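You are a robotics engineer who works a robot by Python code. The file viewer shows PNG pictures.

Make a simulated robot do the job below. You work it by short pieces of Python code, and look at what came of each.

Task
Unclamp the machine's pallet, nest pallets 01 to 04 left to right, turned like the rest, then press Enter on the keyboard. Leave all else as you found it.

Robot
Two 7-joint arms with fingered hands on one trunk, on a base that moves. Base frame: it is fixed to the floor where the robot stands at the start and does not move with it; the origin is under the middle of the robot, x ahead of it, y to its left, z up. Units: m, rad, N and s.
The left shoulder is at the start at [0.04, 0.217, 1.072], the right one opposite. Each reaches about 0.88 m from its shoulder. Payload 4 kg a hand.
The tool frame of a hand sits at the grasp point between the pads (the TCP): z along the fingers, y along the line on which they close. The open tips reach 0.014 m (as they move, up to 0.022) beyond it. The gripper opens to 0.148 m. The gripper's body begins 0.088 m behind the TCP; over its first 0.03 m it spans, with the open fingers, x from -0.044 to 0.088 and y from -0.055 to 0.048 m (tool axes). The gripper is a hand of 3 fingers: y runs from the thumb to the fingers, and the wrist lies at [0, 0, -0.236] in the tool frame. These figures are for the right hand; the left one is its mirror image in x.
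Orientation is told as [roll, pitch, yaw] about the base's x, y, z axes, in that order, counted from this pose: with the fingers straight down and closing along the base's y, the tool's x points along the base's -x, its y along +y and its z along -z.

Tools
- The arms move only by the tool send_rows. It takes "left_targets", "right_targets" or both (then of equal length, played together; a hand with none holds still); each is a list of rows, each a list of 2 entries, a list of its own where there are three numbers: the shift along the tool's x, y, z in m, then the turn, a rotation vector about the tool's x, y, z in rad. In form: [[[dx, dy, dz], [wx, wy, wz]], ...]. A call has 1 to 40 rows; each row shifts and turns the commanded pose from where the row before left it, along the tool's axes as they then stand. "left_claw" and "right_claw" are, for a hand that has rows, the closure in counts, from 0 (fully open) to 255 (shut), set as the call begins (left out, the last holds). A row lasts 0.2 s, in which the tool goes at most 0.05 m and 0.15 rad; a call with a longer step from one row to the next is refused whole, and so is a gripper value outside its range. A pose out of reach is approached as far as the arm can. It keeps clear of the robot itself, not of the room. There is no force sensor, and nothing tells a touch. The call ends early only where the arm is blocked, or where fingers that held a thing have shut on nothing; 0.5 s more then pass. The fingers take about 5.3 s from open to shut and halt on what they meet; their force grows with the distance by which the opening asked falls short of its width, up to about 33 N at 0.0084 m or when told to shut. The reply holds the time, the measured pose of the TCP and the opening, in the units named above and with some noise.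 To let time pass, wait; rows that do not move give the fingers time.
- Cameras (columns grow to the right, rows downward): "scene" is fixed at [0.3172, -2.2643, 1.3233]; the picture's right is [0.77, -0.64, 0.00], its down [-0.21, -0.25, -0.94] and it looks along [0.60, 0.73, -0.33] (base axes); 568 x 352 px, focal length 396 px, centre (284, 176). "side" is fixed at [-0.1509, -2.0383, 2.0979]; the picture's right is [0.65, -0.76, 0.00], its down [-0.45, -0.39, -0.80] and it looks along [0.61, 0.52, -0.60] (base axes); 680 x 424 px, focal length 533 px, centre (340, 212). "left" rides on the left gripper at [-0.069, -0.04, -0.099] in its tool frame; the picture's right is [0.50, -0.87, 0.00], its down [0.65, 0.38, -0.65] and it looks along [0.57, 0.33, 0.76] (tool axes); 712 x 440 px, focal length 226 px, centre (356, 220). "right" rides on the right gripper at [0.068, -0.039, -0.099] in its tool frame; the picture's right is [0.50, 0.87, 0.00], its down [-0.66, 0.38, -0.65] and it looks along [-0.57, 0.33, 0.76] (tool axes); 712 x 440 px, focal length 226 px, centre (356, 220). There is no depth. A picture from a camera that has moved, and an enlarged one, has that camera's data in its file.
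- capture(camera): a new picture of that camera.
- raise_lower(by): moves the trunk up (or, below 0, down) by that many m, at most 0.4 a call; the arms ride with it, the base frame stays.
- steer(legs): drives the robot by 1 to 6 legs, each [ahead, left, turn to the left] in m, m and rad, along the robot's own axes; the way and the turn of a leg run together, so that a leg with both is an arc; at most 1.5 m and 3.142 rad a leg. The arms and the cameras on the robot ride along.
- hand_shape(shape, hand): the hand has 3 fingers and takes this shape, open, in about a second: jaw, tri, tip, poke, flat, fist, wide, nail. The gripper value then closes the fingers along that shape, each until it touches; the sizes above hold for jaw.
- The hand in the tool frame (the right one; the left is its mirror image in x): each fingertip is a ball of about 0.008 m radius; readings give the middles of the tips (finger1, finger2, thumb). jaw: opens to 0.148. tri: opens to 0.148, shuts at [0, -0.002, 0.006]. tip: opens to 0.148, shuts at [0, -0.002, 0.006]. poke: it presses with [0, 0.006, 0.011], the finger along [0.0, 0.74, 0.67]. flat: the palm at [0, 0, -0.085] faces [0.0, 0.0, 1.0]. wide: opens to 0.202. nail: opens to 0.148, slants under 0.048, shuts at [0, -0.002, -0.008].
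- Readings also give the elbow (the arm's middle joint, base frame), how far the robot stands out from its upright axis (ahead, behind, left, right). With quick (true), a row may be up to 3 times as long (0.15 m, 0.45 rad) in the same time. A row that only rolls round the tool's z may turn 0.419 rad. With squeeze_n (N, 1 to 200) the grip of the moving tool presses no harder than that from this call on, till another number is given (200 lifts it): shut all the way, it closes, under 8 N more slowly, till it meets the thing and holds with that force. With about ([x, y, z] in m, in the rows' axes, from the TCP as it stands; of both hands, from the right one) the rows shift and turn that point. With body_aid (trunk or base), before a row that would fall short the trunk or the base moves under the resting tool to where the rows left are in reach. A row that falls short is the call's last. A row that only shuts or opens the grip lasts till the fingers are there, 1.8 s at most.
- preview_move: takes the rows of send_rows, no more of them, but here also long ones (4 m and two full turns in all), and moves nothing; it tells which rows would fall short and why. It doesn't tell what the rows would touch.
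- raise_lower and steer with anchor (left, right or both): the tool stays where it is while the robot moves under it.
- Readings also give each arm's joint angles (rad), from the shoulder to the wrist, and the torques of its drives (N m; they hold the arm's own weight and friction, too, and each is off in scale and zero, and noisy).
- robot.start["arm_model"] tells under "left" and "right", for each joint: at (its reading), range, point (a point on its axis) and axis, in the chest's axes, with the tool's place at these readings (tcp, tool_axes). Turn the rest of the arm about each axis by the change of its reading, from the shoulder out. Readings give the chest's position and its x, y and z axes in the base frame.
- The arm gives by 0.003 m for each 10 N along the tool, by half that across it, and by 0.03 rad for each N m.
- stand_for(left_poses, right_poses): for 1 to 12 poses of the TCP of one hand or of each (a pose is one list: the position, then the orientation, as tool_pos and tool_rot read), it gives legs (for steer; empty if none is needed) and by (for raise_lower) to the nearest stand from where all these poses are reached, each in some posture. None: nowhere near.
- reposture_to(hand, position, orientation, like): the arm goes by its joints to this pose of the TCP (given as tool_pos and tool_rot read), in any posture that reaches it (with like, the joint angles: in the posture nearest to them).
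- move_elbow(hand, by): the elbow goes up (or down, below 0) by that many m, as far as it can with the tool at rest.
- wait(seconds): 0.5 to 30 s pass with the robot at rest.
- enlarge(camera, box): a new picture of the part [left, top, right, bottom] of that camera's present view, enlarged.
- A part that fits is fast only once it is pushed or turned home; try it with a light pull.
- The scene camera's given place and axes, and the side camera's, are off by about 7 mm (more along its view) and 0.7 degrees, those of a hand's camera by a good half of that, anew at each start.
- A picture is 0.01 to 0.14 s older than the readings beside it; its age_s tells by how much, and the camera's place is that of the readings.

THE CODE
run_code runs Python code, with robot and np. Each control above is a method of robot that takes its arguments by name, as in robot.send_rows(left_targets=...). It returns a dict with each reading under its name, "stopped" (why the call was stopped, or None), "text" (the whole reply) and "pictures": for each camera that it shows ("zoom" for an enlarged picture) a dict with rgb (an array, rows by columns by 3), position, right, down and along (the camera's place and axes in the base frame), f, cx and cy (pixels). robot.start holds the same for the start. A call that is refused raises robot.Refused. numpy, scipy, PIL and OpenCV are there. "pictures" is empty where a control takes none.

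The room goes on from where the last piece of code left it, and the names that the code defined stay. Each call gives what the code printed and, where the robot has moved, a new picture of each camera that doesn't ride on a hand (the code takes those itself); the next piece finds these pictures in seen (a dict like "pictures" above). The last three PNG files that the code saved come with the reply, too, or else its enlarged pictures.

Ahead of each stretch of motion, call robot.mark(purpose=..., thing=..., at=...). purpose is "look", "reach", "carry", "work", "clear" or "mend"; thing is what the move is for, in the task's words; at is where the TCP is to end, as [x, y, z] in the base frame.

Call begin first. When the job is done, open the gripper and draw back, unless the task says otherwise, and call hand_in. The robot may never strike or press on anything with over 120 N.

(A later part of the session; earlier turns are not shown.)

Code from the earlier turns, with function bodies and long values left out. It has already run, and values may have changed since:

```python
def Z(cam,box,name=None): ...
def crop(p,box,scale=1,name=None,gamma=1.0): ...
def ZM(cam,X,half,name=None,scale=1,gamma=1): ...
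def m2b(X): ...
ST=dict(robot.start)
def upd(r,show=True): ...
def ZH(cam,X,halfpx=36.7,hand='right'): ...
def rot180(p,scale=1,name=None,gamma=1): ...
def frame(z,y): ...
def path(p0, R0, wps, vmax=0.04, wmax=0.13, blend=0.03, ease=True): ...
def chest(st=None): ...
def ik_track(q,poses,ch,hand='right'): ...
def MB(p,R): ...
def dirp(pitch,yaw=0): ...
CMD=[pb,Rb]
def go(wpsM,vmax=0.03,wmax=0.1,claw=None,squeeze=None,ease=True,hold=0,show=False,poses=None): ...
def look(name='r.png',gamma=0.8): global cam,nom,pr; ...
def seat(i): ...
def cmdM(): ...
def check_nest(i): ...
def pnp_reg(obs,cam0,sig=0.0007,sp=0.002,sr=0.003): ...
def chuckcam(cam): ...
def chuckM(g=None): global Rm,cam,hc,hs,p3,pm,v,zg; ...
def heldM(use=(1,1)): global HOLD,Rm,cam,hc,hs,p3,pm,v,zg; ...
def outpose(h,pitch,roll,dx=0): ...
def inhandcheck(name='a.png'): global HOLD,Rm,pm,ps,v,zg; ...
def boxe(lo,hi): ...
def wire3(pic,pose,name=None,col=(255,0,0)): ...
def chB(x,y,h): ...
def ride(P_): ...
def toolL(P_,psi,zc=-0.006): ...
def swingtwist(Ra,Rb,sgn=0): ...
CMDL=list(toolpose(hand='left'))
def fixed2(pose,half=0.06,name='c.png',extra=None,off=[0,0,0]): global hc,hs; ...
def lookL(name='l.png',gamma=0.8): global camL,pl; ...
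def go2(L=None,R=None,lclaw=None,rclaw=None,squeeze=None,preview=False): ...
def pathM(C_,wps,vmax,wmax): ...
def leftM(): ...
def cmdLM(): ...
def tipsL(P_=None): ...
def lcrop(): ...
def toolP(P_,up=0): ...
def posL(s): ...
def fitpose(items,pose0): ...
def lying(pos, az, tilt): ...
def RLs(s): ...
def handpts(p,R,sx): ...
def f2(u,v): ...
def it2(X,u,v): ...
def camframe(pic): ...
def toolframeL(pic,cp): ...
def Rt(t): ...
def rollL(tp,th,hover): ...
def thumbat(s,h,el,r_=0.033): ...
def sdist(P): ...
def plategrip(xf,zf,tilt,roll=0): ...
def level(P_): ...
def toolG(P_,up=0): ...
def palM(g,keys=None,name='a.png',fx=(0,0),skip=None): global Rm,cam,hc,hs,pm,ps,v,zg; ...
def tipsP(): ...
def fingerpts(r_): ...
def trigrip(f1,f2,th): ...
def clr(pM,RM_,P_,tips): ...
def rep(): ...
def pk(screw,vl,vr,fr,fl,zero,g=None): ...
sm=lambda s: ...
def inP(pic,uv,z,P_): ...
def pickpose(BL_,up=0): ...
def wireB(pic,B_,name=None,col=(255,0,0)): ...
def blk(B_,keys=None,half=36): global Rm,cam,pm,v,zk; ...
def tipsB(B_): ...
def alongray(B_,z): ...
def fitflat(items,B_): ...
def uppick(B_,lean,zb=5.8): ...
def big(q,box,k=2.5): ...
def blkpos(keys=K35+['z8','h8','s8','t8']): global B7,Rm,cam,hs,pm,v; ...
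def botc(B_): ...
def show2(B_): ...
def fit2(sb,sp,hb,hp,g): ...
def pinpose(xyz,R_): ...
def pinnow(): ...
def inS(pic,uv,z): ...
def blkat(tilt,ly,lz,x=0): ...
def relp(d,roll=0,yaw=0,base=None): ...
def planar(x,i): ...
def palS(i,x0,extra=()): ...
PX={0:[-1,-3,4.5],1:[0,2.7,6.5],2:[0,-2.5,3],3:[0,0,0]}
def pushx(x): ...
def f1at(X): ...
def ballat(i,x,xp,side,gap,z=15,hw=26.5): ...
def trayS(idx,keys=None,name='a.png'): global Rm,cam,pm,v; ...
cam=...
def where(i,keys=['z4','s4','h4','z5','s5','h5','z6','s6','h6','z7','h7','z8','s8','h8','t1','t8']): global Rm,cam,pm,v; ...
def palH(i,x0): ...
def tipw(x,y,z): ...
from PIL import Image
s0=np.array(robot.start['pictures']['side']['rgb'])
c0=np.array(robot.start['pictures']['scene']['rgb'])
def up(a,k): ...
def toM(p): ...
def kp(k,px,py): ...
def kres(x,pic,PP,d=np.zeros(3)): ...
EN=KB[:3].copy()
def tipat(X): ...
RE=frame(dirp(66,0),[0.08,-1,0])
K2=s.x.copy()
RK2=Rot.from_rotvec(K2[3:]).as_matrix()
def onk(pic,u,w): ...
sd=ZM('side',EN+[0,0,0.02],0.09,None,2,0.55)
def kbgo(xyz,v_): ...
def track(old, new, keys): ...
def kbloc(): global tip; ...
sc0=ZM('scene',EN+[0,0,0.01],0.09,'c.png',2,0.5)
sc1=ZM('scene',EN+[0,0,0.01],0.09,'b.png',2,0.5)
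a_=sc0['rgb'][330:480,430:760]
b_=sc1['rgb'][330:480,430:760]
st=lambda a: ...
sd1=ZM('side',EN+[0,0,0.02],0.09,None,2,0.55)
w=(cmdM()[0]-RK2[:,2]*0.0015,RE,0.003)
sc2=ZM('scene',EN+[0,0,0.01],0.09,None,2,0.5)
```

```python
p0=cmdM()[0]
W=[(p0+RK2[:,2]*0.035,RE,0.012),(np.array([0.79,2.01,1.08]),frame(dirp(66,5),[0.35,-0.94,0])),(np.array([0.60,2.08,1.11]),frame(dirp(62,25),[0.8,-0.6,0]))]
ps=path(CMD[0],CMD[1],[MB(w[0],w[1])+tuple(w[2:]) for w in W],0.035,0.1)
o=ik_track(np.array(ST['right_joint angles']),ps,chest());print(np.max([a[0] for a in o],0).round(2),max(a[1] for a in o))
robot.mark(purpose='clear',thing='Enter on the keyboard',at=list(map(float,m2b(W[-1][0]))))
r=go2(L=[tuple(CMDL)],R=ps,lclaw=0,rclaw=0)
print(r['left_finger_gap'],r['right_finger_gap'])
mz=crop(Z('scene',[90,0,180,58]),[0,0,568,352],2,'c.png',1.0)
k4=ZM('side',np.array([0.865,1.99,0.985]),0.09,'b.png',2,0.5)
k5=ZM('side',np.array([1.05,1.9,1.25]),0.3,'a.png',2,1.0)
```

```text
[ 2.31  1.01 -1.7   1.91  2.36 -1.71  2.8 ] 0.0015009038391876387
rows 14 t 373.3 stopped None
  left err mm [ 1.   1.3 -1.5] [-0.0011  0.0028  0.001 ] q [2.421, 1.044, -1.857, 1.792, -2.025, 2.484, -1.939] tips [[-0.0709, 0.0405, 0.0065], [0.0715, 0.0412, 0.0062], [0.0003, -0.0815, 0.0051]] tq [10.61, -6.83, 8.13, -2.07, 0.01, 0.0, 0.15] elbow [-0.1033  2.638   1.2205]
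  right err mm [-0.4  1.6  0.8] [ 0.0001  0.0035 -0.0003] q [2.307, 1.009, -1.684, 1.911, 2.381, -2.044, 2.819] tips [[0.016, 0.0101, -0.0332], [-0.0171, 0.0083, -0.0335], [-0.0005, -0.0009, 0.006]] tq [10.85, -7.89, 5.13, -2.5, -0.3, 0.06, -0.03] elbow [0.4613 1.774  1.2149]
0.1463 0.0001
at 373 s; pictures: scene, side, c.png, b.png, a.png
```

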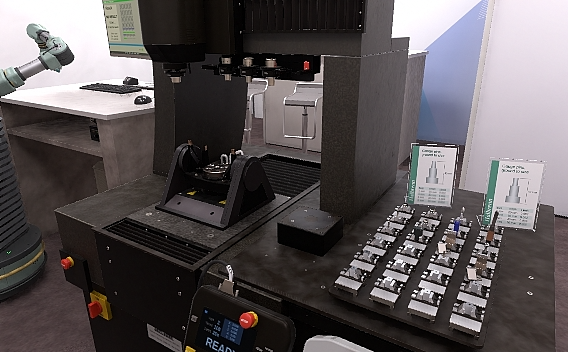

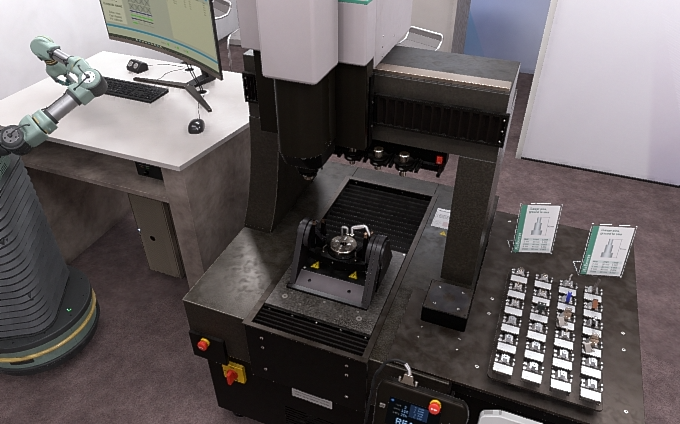

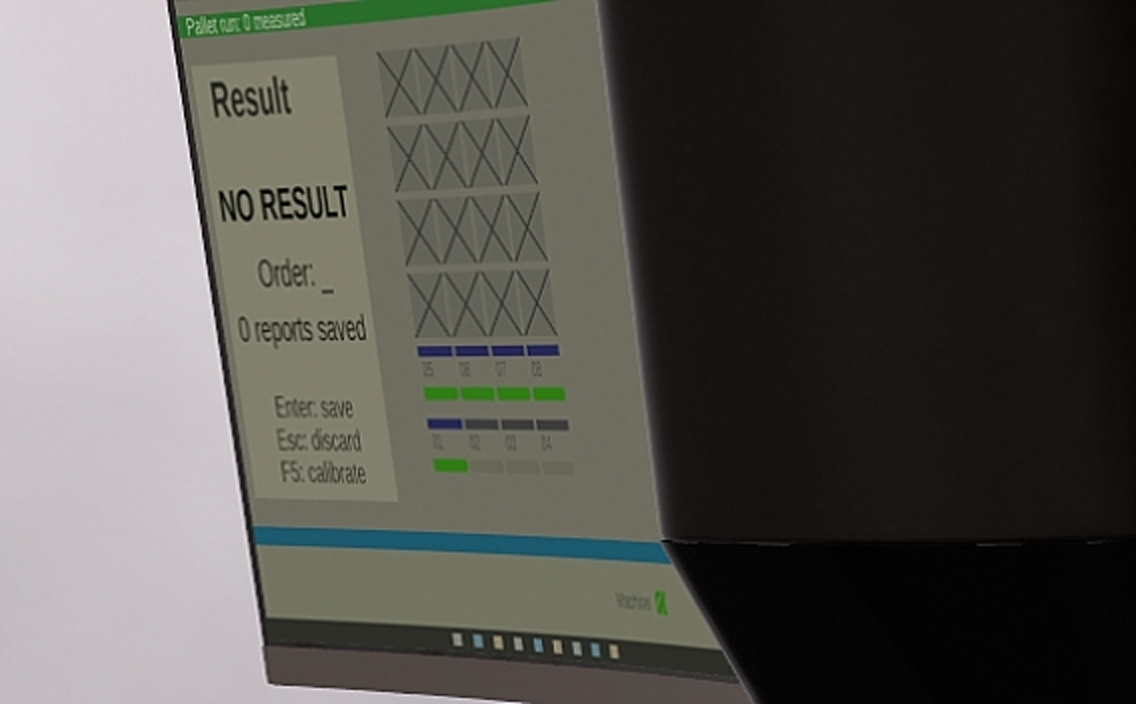

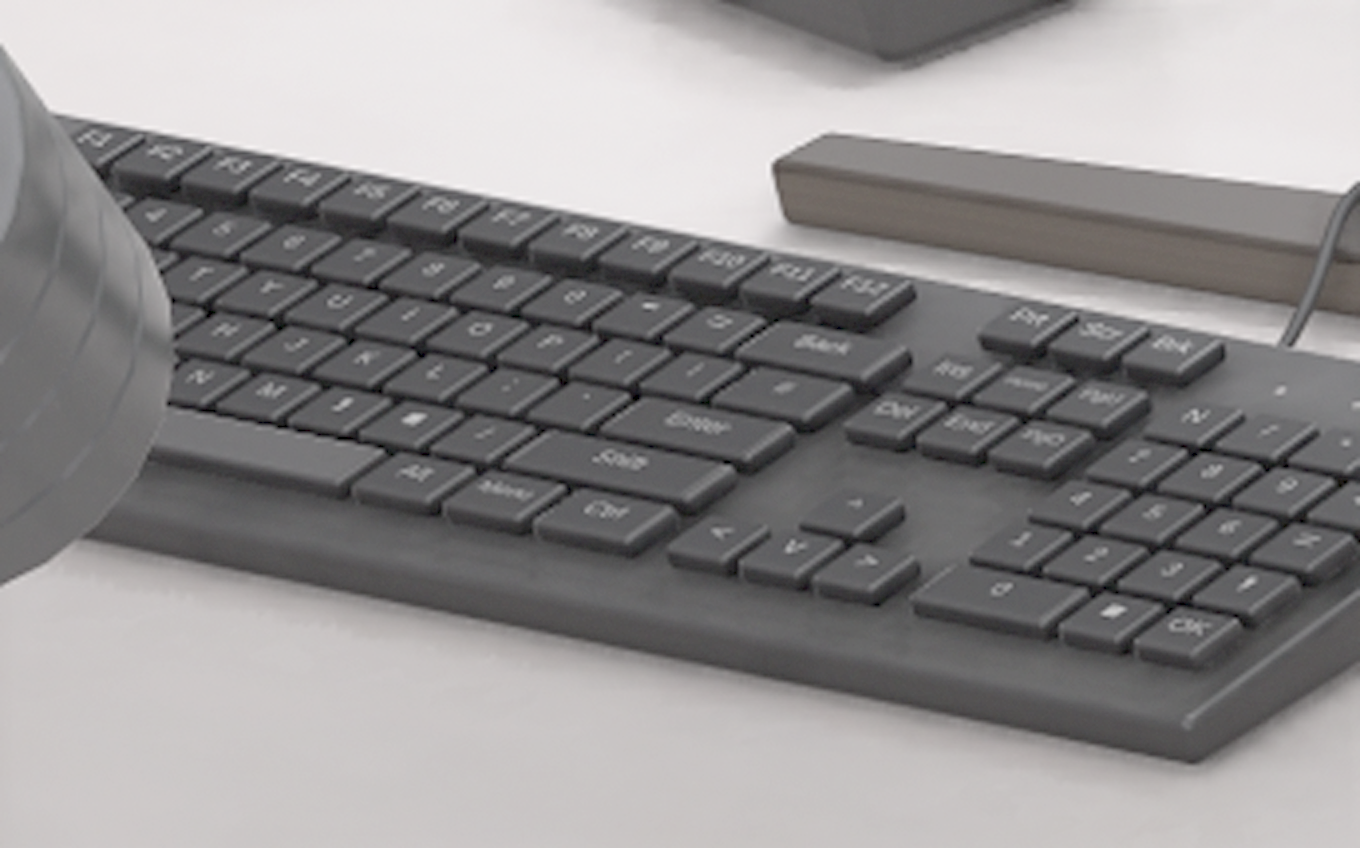

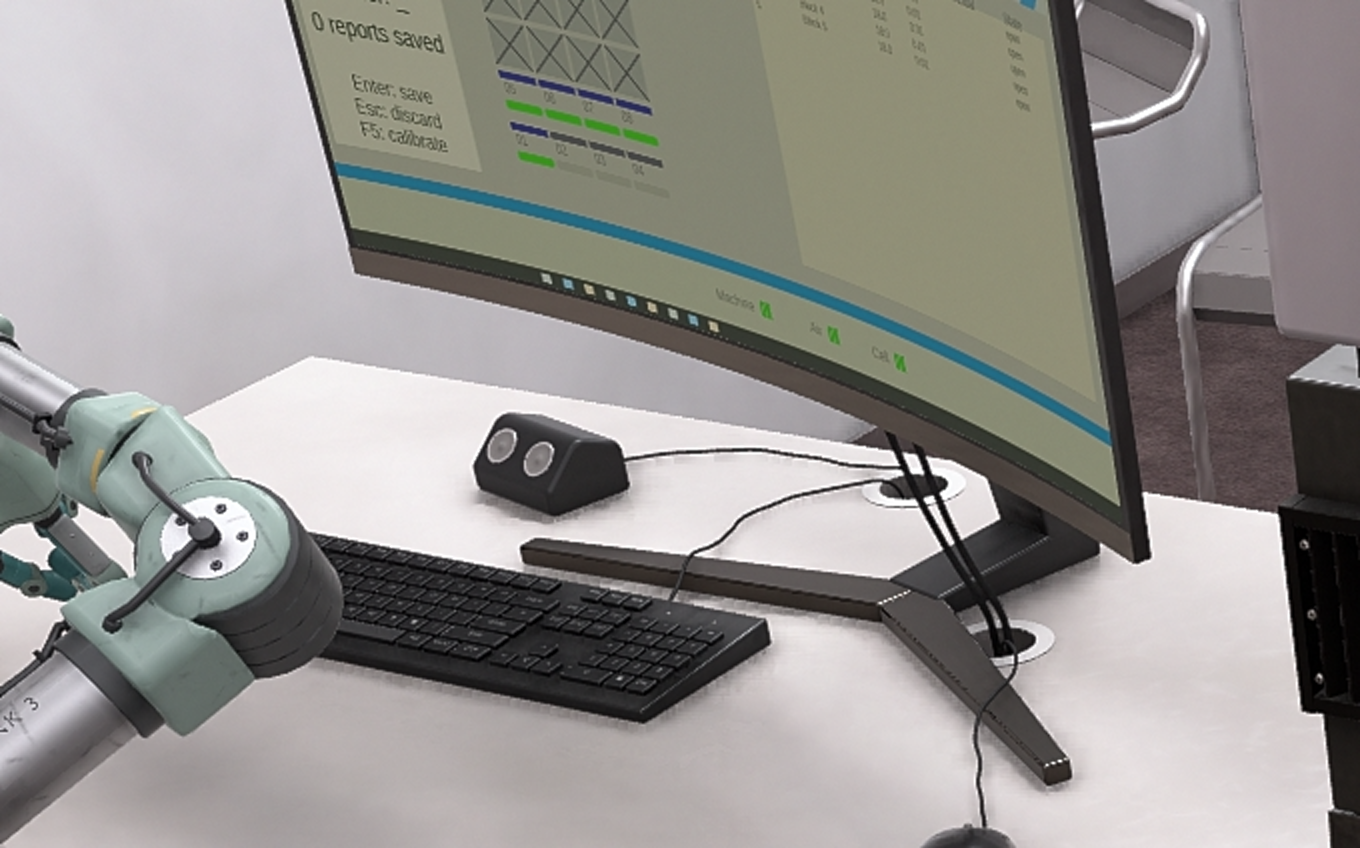

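```python
robot.mark(purpose='clear',thing='Enter on the keyboard',at=list(map(float,CMD[0])))
r=upd(robot.hand_shape(shape='jaw',hand='right'),False);print(r['right_finger_gap'],r['right_shape'])
for i in range(4): PX[i],_=palS(i,PX[i])
s1=np.array(robot.capture(camera='side')['pictures']['side']['rgb']);rr=robot.capture(camera='scene');c1=np.array(rr['pictures']['scene']['rgb']);print(rr.get('right_finger_gap'))
Image.fromarray(np.vstack([up(s0[130:,170:],2.2),up(s1[130:,170:],2.2)])).save('a.png')
Image.fromarray(np.vstack([up(c0[70:,40:],2.2),up(c1[70:,40:],2.2)])).save('b.png')
q=ZM('scene',seat(1)+[0.02,-0.04,0.02],0.115,'c.png',2.4,0.7)
```

```text
0.147 jaw
pallet 1 [-1.36  0.27 -1.1 ] ['s', 'z'] 0.11
pallet 2 [-0.05 -0.66 -0.58] ['s', 'z'] 0.12
pallet 3 [0.24 0.01 1.43] ['s', 'z'] 0.05
pallet 4 [-0.22 -0.24 -0.21] ['s', 'z'] 0.09
None
at 374 s; pictures: scene, side, a.png, b.png, c.png
```

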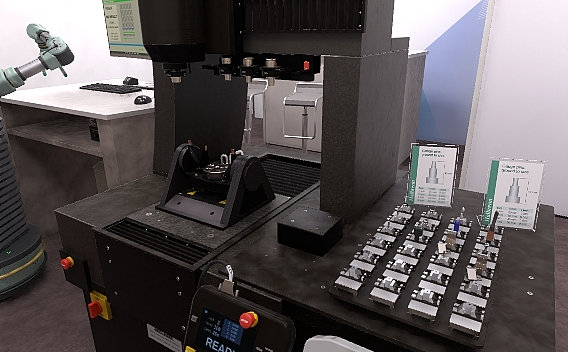

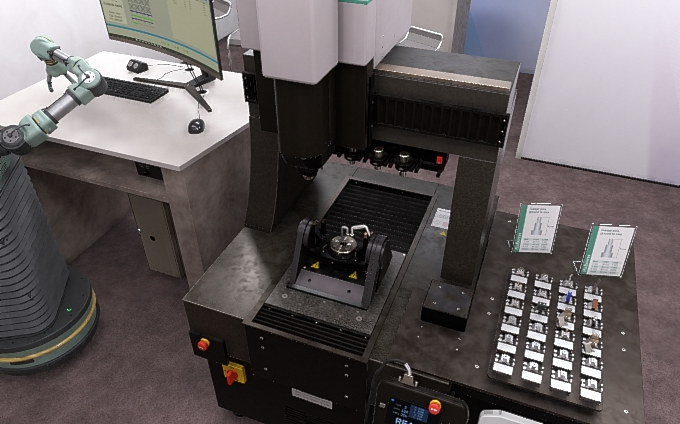

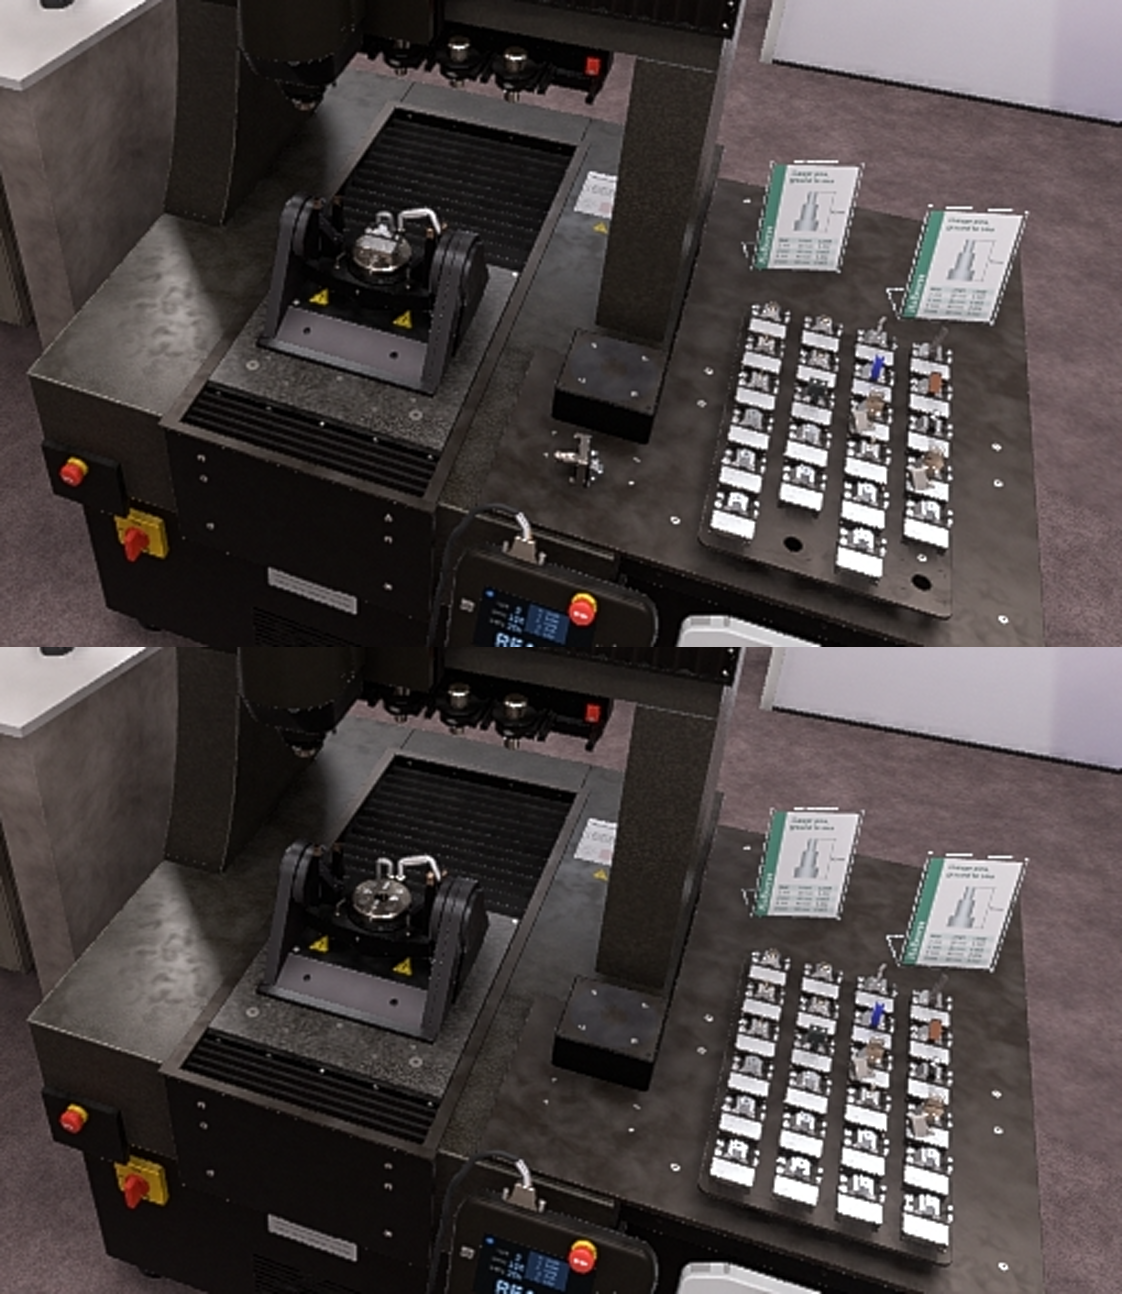

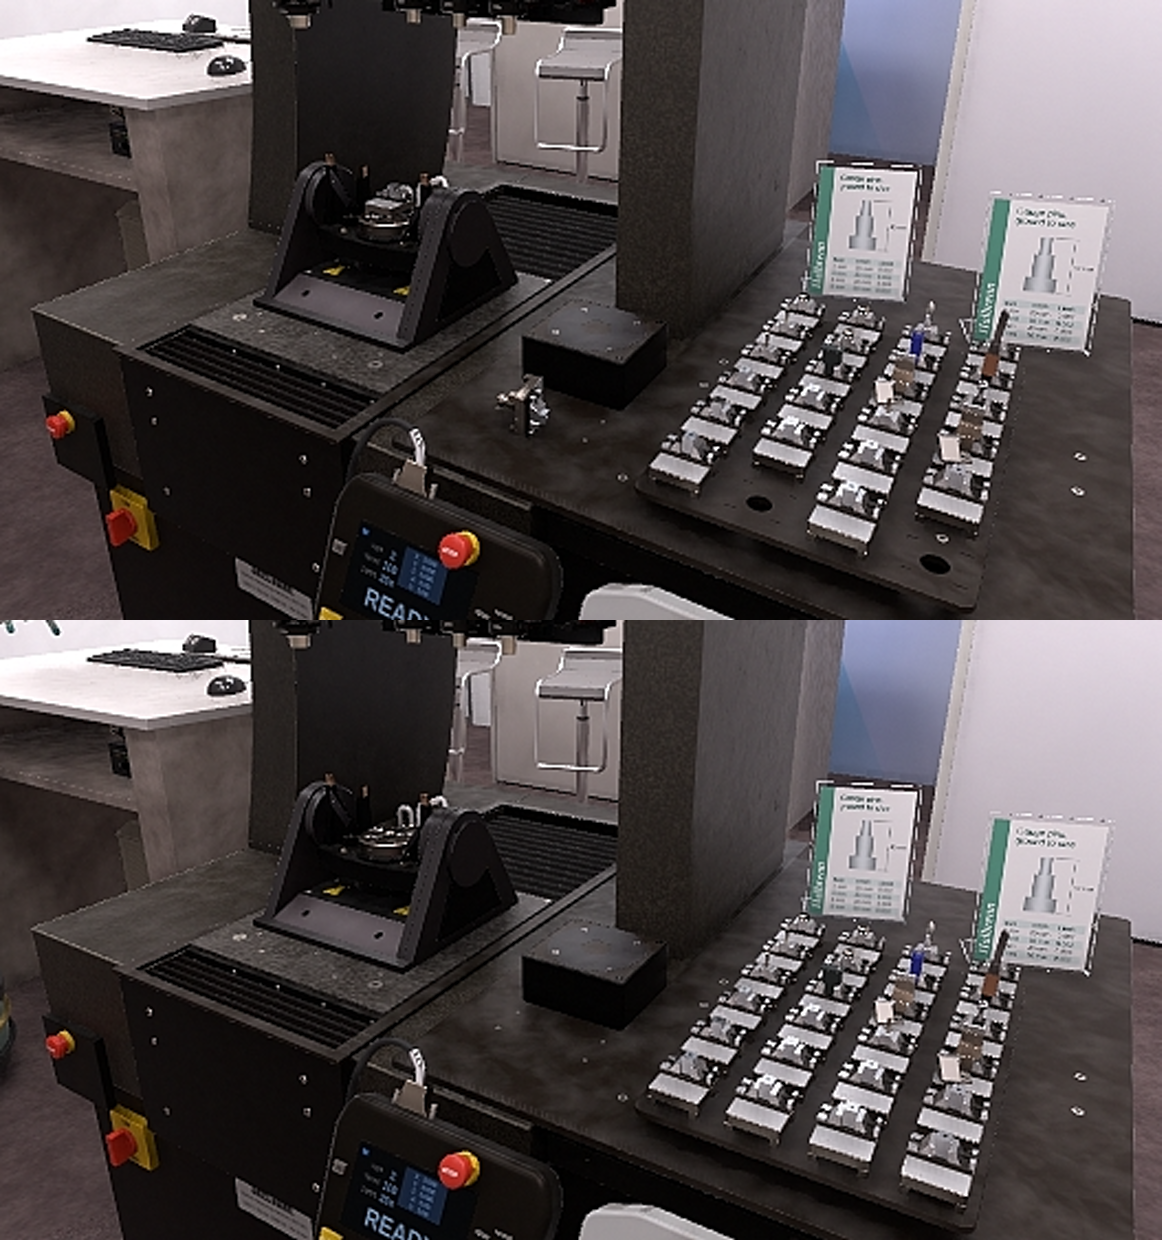

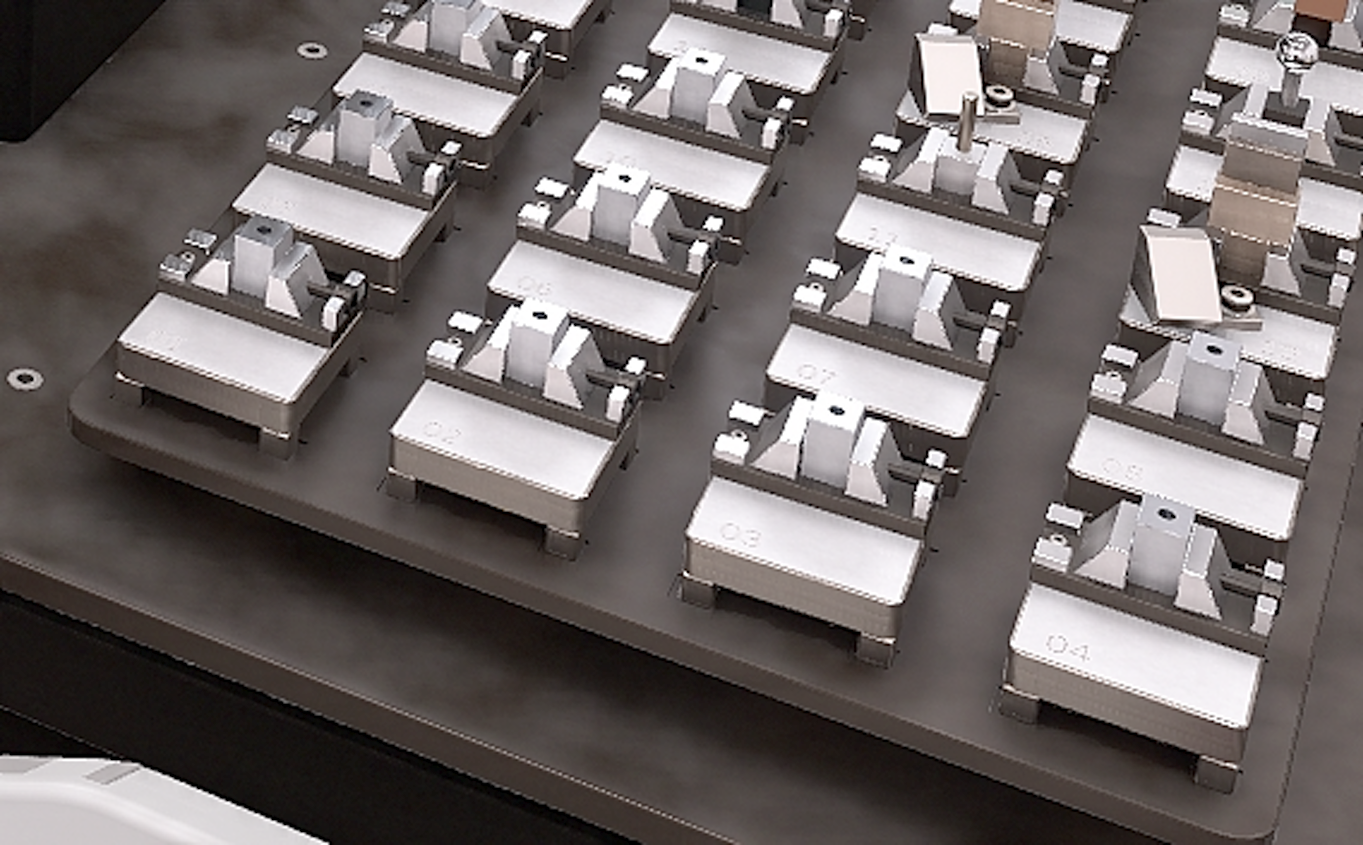

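Request:
hand_in()

```text
Handed in.
```

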